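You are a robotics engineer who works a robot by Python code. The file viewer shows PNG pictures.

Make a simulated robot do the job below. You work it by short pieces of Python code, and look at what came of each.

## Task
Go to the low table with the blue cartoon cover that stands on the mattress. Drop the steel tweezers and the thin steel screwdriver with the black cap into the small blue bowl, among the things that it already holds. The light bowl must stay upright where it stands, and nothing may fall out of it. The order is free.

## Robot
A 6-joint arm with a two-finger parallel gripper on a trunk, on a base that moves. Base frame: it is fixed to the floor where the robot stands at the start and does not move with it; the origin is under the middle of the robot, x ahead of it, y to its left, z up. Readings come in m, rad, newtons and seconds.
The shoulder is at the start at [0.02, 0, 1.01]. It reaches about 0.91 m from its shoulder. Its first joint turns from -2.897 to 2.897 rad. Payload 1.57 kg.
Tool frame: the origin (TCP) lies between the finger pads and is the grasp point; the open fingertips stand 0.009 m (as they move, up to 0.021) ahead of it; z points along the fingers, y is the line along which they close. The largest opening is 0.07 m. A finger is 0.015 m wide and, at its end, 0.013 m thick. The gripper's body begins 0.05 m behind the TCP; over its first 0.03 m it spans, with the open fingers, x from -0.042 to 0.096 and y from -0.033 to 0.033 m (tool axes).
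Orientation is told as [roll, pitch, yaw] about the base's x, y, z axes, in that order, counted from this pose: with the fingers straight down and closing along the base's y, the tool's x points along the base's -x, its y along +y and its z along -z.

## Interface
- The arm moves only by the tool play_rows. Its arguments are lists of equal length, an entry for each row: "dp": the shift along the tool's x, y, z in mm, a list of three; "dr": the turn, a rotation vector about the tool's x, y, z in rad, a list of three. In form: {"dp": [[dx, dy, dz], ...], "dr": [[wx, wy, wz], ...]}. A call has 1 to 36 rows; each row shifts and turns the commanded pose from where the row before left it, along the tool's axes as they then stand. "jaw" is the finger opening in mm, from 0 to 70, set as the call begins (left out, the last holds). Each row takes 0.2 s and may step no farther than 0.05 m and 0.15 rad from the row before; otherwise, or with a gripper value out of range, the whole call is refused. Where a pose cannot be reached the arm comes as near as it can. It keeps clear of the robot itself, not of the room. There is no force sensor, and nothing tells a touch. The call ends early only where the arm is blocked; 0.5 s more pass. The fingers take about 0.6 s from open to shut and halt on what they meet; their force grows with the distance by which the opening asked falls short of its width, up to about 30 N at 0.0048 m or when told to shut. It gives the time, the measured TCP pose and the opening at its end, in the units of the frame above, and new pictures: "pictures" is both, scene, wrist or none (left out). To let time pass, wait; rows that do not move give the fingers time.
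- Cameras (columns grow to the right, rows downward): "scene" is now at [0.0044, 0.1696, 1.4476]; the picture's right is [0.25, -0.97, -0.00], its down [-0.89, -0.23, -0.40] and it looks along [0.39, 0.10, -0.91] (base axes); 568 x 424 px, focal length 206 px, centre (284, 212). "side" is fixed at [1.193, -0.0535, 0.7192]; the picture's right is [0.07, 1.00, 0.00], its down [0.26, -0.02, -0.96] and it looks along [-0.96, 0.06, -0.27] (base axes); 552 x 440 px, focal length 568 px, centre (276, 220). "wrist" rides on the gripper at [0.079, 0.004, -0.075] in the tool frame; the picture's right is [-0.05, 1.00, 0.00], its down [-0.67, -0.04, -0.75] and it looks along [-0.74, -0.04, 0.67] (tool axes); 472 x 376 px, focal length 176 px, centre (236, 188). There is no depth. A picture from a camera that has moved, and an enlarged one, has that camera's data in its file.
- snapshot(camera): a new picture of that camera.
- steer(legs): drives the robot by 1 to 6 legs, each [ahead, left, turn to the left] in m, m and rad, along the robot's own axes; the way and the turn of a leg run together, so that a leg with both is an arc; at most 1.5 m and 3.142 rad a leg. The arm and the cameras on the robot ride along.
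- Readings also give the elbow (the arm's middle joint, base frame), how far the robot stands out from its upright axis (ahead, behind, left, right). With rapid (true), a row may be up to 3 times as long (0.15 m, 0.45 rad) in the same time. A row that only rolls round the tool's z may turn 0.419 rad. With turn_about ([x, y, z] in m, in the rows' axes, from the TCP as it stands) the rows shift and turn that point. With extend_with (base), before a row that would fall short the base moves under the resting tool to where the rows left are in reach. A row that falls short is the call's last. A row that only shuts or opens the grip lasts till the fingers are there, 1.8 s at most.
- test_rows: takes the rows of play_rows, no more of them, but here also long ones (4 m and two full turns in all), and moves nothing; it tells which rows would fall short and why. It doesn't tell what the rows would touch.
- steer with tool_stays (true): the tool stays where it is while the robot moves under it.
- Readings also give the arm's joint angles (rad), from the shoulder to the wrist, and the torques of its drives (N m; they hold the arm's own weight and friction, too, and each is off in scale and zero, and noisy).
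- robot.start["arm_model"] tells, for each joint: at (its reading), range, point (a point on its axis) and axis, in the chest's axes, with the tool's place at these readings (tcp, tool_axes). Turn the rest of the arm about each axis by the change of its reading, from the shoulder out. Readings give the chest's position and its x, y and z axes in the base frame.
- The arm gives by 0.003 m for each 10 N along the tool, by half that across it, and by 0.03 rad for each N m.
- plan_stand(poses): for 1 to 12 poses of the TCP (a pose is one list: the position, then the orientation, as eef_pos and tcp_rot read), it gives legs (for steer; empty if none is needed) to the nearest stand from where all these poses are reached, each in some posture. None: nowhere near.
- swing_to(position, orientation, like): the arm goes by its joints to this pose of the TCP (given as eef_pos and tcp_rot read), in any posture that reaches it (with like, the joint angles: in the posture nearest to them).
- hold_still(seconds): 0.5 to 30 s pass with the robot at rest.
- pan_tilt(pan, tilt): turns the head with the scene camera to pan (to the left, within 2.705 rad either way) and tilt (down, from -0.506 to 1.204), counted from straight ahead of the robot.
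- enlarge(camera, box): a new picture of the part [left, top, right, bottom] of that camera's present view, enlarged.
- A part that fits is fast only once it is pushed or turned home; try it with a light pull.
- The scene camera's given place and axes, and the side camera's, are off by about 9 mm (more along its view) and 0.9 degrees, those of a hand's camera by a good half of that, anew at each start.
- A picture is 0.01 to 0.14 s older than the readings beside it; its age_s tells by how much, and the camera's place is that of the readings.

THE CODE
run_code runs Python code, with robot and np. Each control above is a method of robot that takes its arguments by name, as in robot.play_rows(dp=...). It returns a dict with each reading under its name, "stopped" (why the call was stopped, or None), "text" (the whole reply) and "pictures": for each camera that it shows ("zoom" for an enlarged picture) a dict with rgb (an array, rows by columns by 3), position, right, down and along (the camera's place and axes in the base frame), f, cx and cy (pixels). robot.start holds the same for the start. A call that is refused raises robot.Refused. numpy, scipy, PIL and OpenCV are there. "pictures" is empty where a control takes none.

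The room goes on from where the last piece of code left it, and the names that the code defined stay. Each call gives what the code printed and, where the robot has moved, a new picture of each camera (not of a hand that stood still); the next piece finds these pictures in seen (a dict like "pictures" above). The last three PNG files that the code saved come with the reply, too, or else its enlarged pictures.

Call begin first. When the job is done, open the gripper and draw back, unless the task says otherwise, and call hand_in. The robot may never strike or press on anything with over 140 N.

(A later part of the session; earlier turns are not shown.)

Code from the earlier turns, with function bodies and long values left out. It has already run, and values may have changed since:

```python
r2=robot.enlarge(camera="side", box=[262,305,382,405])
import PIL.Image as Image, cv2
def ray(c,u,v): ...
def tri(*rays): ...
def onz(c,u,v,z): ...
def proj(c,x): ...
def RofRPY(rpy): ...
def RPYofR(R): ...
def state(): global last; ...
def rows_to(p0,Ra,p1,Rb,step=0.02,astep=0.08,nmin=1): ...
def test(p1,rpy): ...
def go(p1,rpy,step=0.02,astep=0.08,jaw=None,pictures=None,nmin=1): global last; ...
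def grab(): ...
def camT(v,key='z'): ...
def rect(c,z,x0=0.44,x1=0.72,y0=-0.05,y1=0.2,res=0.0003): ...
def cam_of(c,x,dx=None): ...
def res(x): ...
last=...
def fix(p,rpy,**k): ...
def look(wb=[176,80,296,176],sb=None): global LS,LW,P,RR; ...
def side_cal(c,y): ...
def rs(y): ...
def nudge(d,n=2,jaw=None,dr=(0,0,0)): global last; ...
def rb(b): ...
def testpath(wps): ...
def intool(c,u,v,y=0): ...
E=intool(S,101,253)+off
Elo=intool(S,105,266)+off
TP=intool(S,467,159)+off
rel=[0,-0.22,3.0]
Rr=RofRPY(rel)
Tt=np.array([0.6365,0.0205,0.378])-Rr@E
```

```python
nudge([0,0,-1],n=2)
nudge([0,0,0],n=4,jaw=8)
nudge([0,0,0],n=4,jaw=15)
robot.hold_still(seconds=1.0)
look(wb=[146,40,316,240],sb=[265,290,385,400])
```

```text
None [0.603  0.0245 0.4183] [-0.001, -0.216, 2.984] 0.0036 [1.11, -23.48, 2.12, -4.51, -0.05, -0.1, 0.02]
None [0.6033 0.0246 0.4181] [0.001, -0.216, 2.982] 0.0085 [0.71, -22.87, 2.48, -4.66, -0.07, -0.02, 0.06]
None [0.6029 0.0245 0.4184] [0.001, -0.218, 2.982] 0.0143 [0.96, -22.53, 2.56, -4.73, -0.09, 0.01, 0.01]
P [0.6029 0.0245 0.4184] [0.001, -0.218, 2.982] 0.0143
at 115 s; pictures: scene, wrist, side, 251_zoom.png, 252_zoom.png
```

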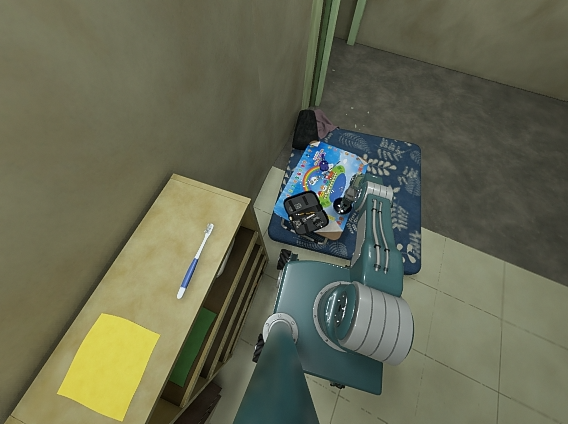

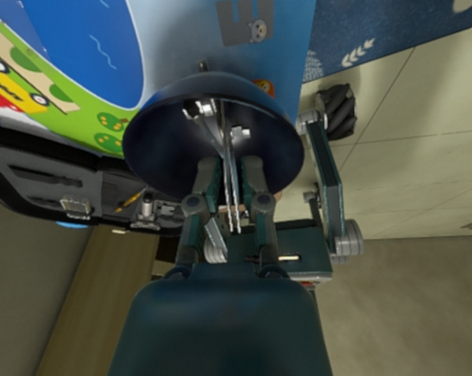

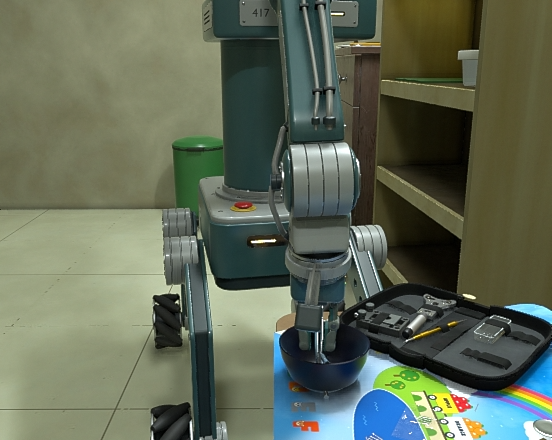

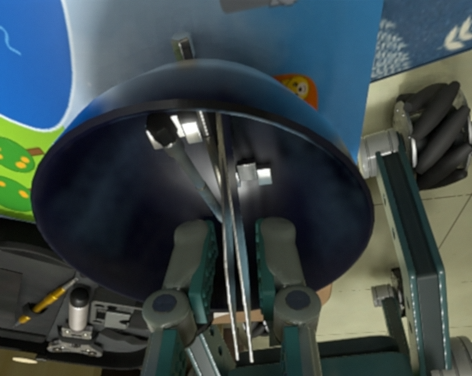

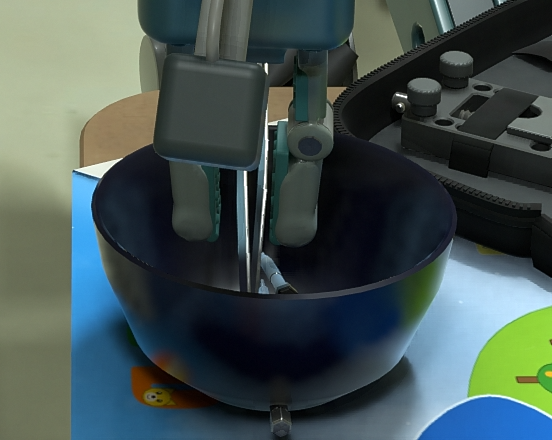

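```python
nudge([0,0,0],n=3,jaw=20)
nudge([2,0,20],n=5)
nudge([0,0,40],n=5)
go([0.58,0.03,0.50],[0,0,2.9],step=0.012,astep=0.06)
go([0.60,0.03,0.49],[0,0,1.5],astep=0.12)
look(wb=[146,20,326,170],sb=[265,290,385,400]);A1=LW
go([0.60,0.02,0.49],[0,0,-0.3],astep=0.12)
look(wb=[146,10,326,170]);A2=LW
```

```text
None [0.6031 0.0246 0.4181] [0.001, -0.217, 2.981] 0.0197 [0.74, -22.96, 2.36, -4.94, -0.1, -0.04, 0.05]
None [0.6057 0.0255 0.4378] [-0.001, -0.217, 2.981] 0.0197 [0.56, -22.89, 2.37, -5.05, -0.1, 0.07, 0.03]
None [0.6046 0.0251 0.4783] [-0.001, -0.217, 2.981] 0.0197 [0.46, -23.36, 2.13, -4.25, -0.09, 0.09, 0.07]
at [0.5791 0.031  0.5009] [0.001 0.001 2.9  ] gap 0.0197 q [0.066, 1.438, 0.0, 1.374, -0.002, 0.328, -2.817]
at [0.6024 0.0298 0.489 ] [-0.001  0.002  1.502] gap 0.0197 q [0.07, 1.501, 0.0, 1.243, -0.002, 0.398, -1.421]
P [0.6024 0.0298 0.4892] [-0.001, 0.002, 1.504] 0.0197
at [0.6001 0.0203 0.4897] [ 0.003  0.003 -0.302] gap 0.0197 q [0.089, 1.494, 0.0, 1.257, 0.01, 0.391, 0.353]
P [0.5998 0.0202 0.4894] [0.003, 0.003, -0.3] 0.0197
at 127 s; pictures: scene, wrist, side, 260_zoom.png, 261_zoom.png, 264_zoom.png
```

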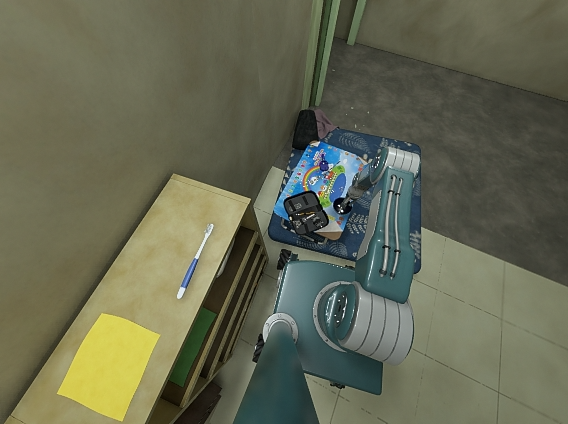

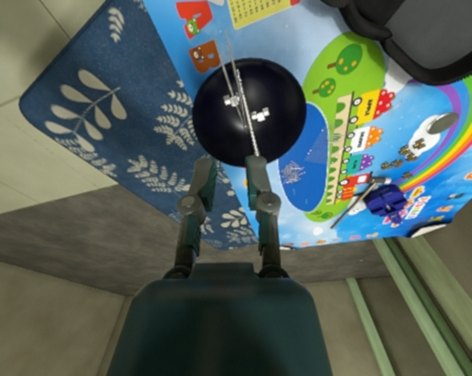

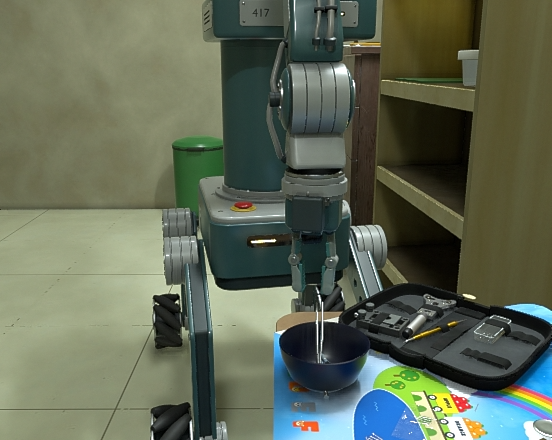

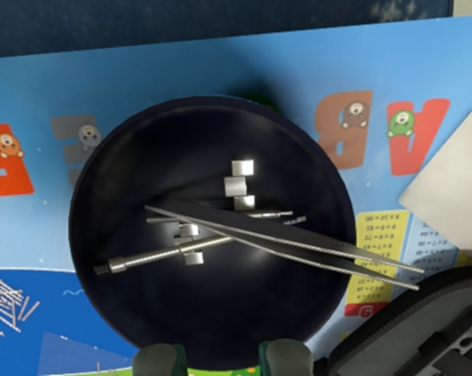

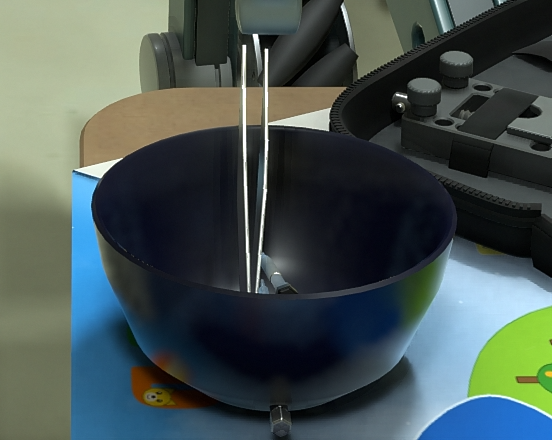

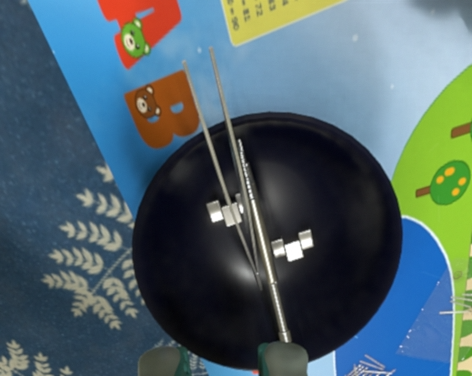

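```python
print('tw end',tri(ray(A1,146,208),ray(A2,260,288)))
print('tw tips',tri(ray(A1,424,271),ray(A2,184,62)),tri(ray(A1,418,288),ray(A2,211,48)))
print('sd tip',tri(ray(A1,305,218),ray(A2,239,141)),'collar',tri(ray(A1,117,265),ray(A2,285,336)))
go([0.56,0.0,0.56],[0,0,0],step=0.02)
go([0.48,-0.12,0.65],[0,0,0.1],step=0.025,jaw=70)
a=robot.enlarge(camera='side',box=[262,305,382,405])['pictures']['zoom']
robot.hold_still(seconds=5)
b=robot.enlarge(camera='side',box=[262,305,382,405])['pictures']['zoom']
c=robot.enlarge(camera='scene',box=[270,135,375,245])['pictures']['zoom']
Image.fromarray(np.hstack([r2['pictures']['zoom']['rgb'],a['rgb'],b['rgb']])).save('cmp.png')
Image.fromarray(c['rgb']).save('top.png')
```

```text
tw end (array([0.6353, 0.024 , 0.3751]), [0.00021273166057320746, 0.00021273166057313636])
tw tips (array([0.5391, 0.0326, 0.4307]), [0.0005690756842930716, 0.0005690756842932164]) (array([0.5392, 0.0396, 0.4291]), [0.0004948405329175427, 0.0004948405329175616])
sd tip (array([0.5715, 0.0352, 0.3772]), [0.0006180370996572341, 0.0006180370996572011]) collar (array([0.6445, 0.0316, 0.406 ]), [0.0001991066731014696, 0.00019910667310140193])
at [ 0.559  -0.0024  0.5601] [ 0.001 -0.001 -0.008] gap 0.0197 q [0.127, 1.255, 0.0, 1.6, 0.009, 0.281, 0.019]
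at [ 0.4801 -0.1182  0.6509] [ 0.004 -0.001  0.1  ] gap 0.0703 q [0.4, 0.962, 0.0, 1.981, 0.023, 0.197, -0.374]
at 136 s; pictures: scene, wrist, side, cmp.png, top.png
```

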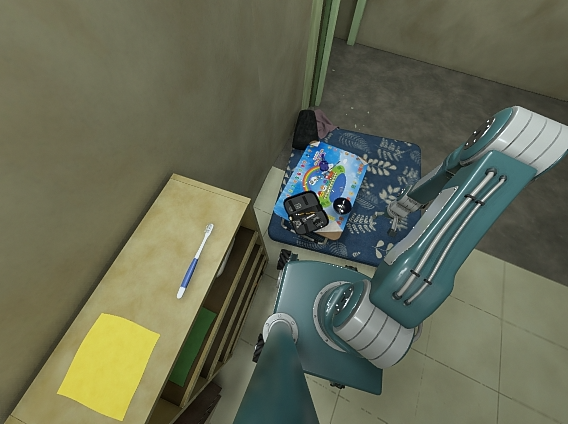

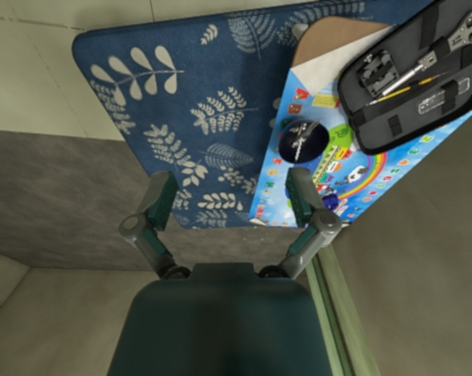

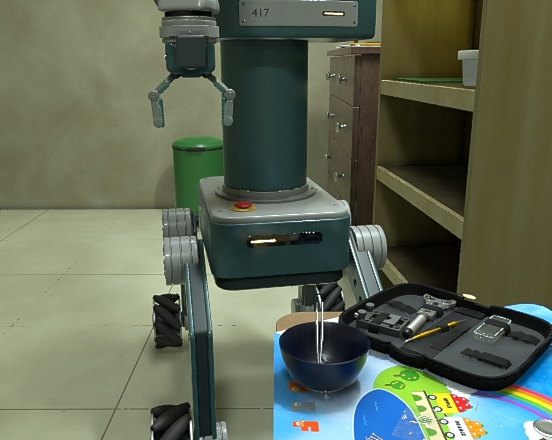

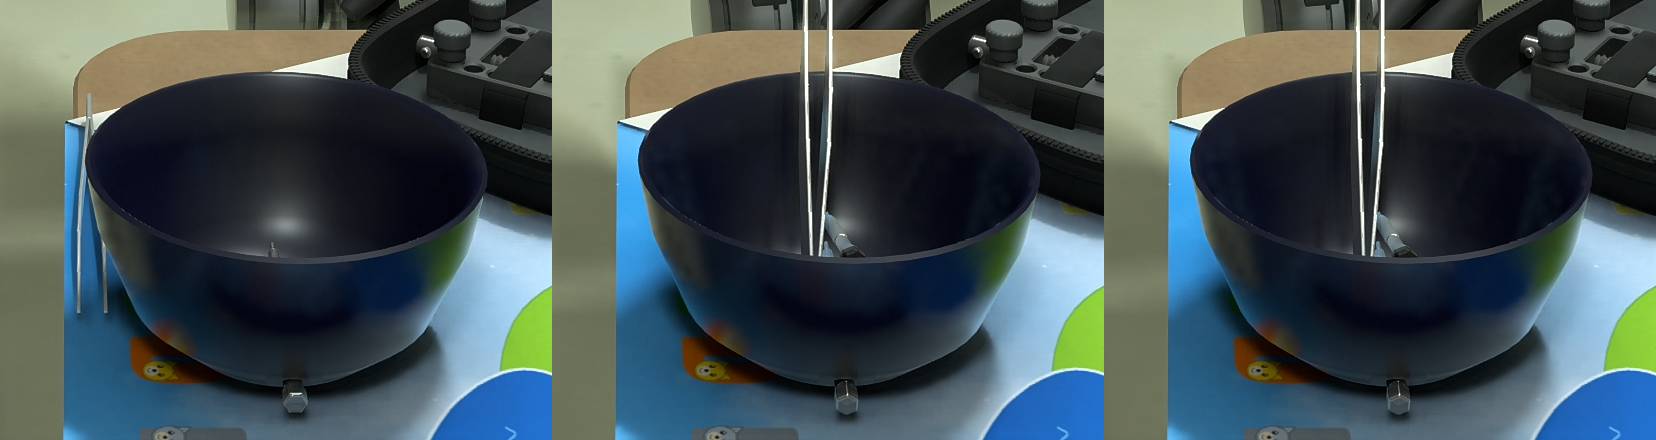

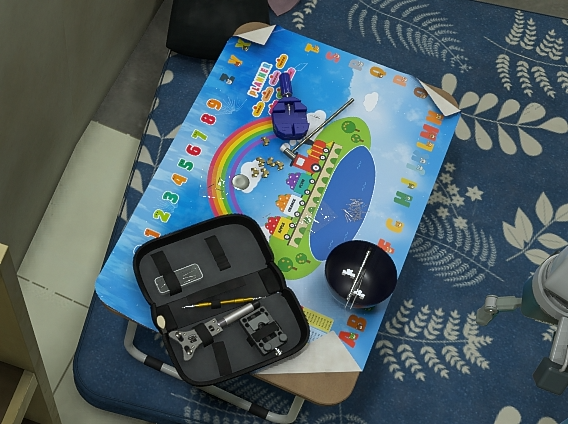

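Request:
hand_in()

```text
Handed in.
```

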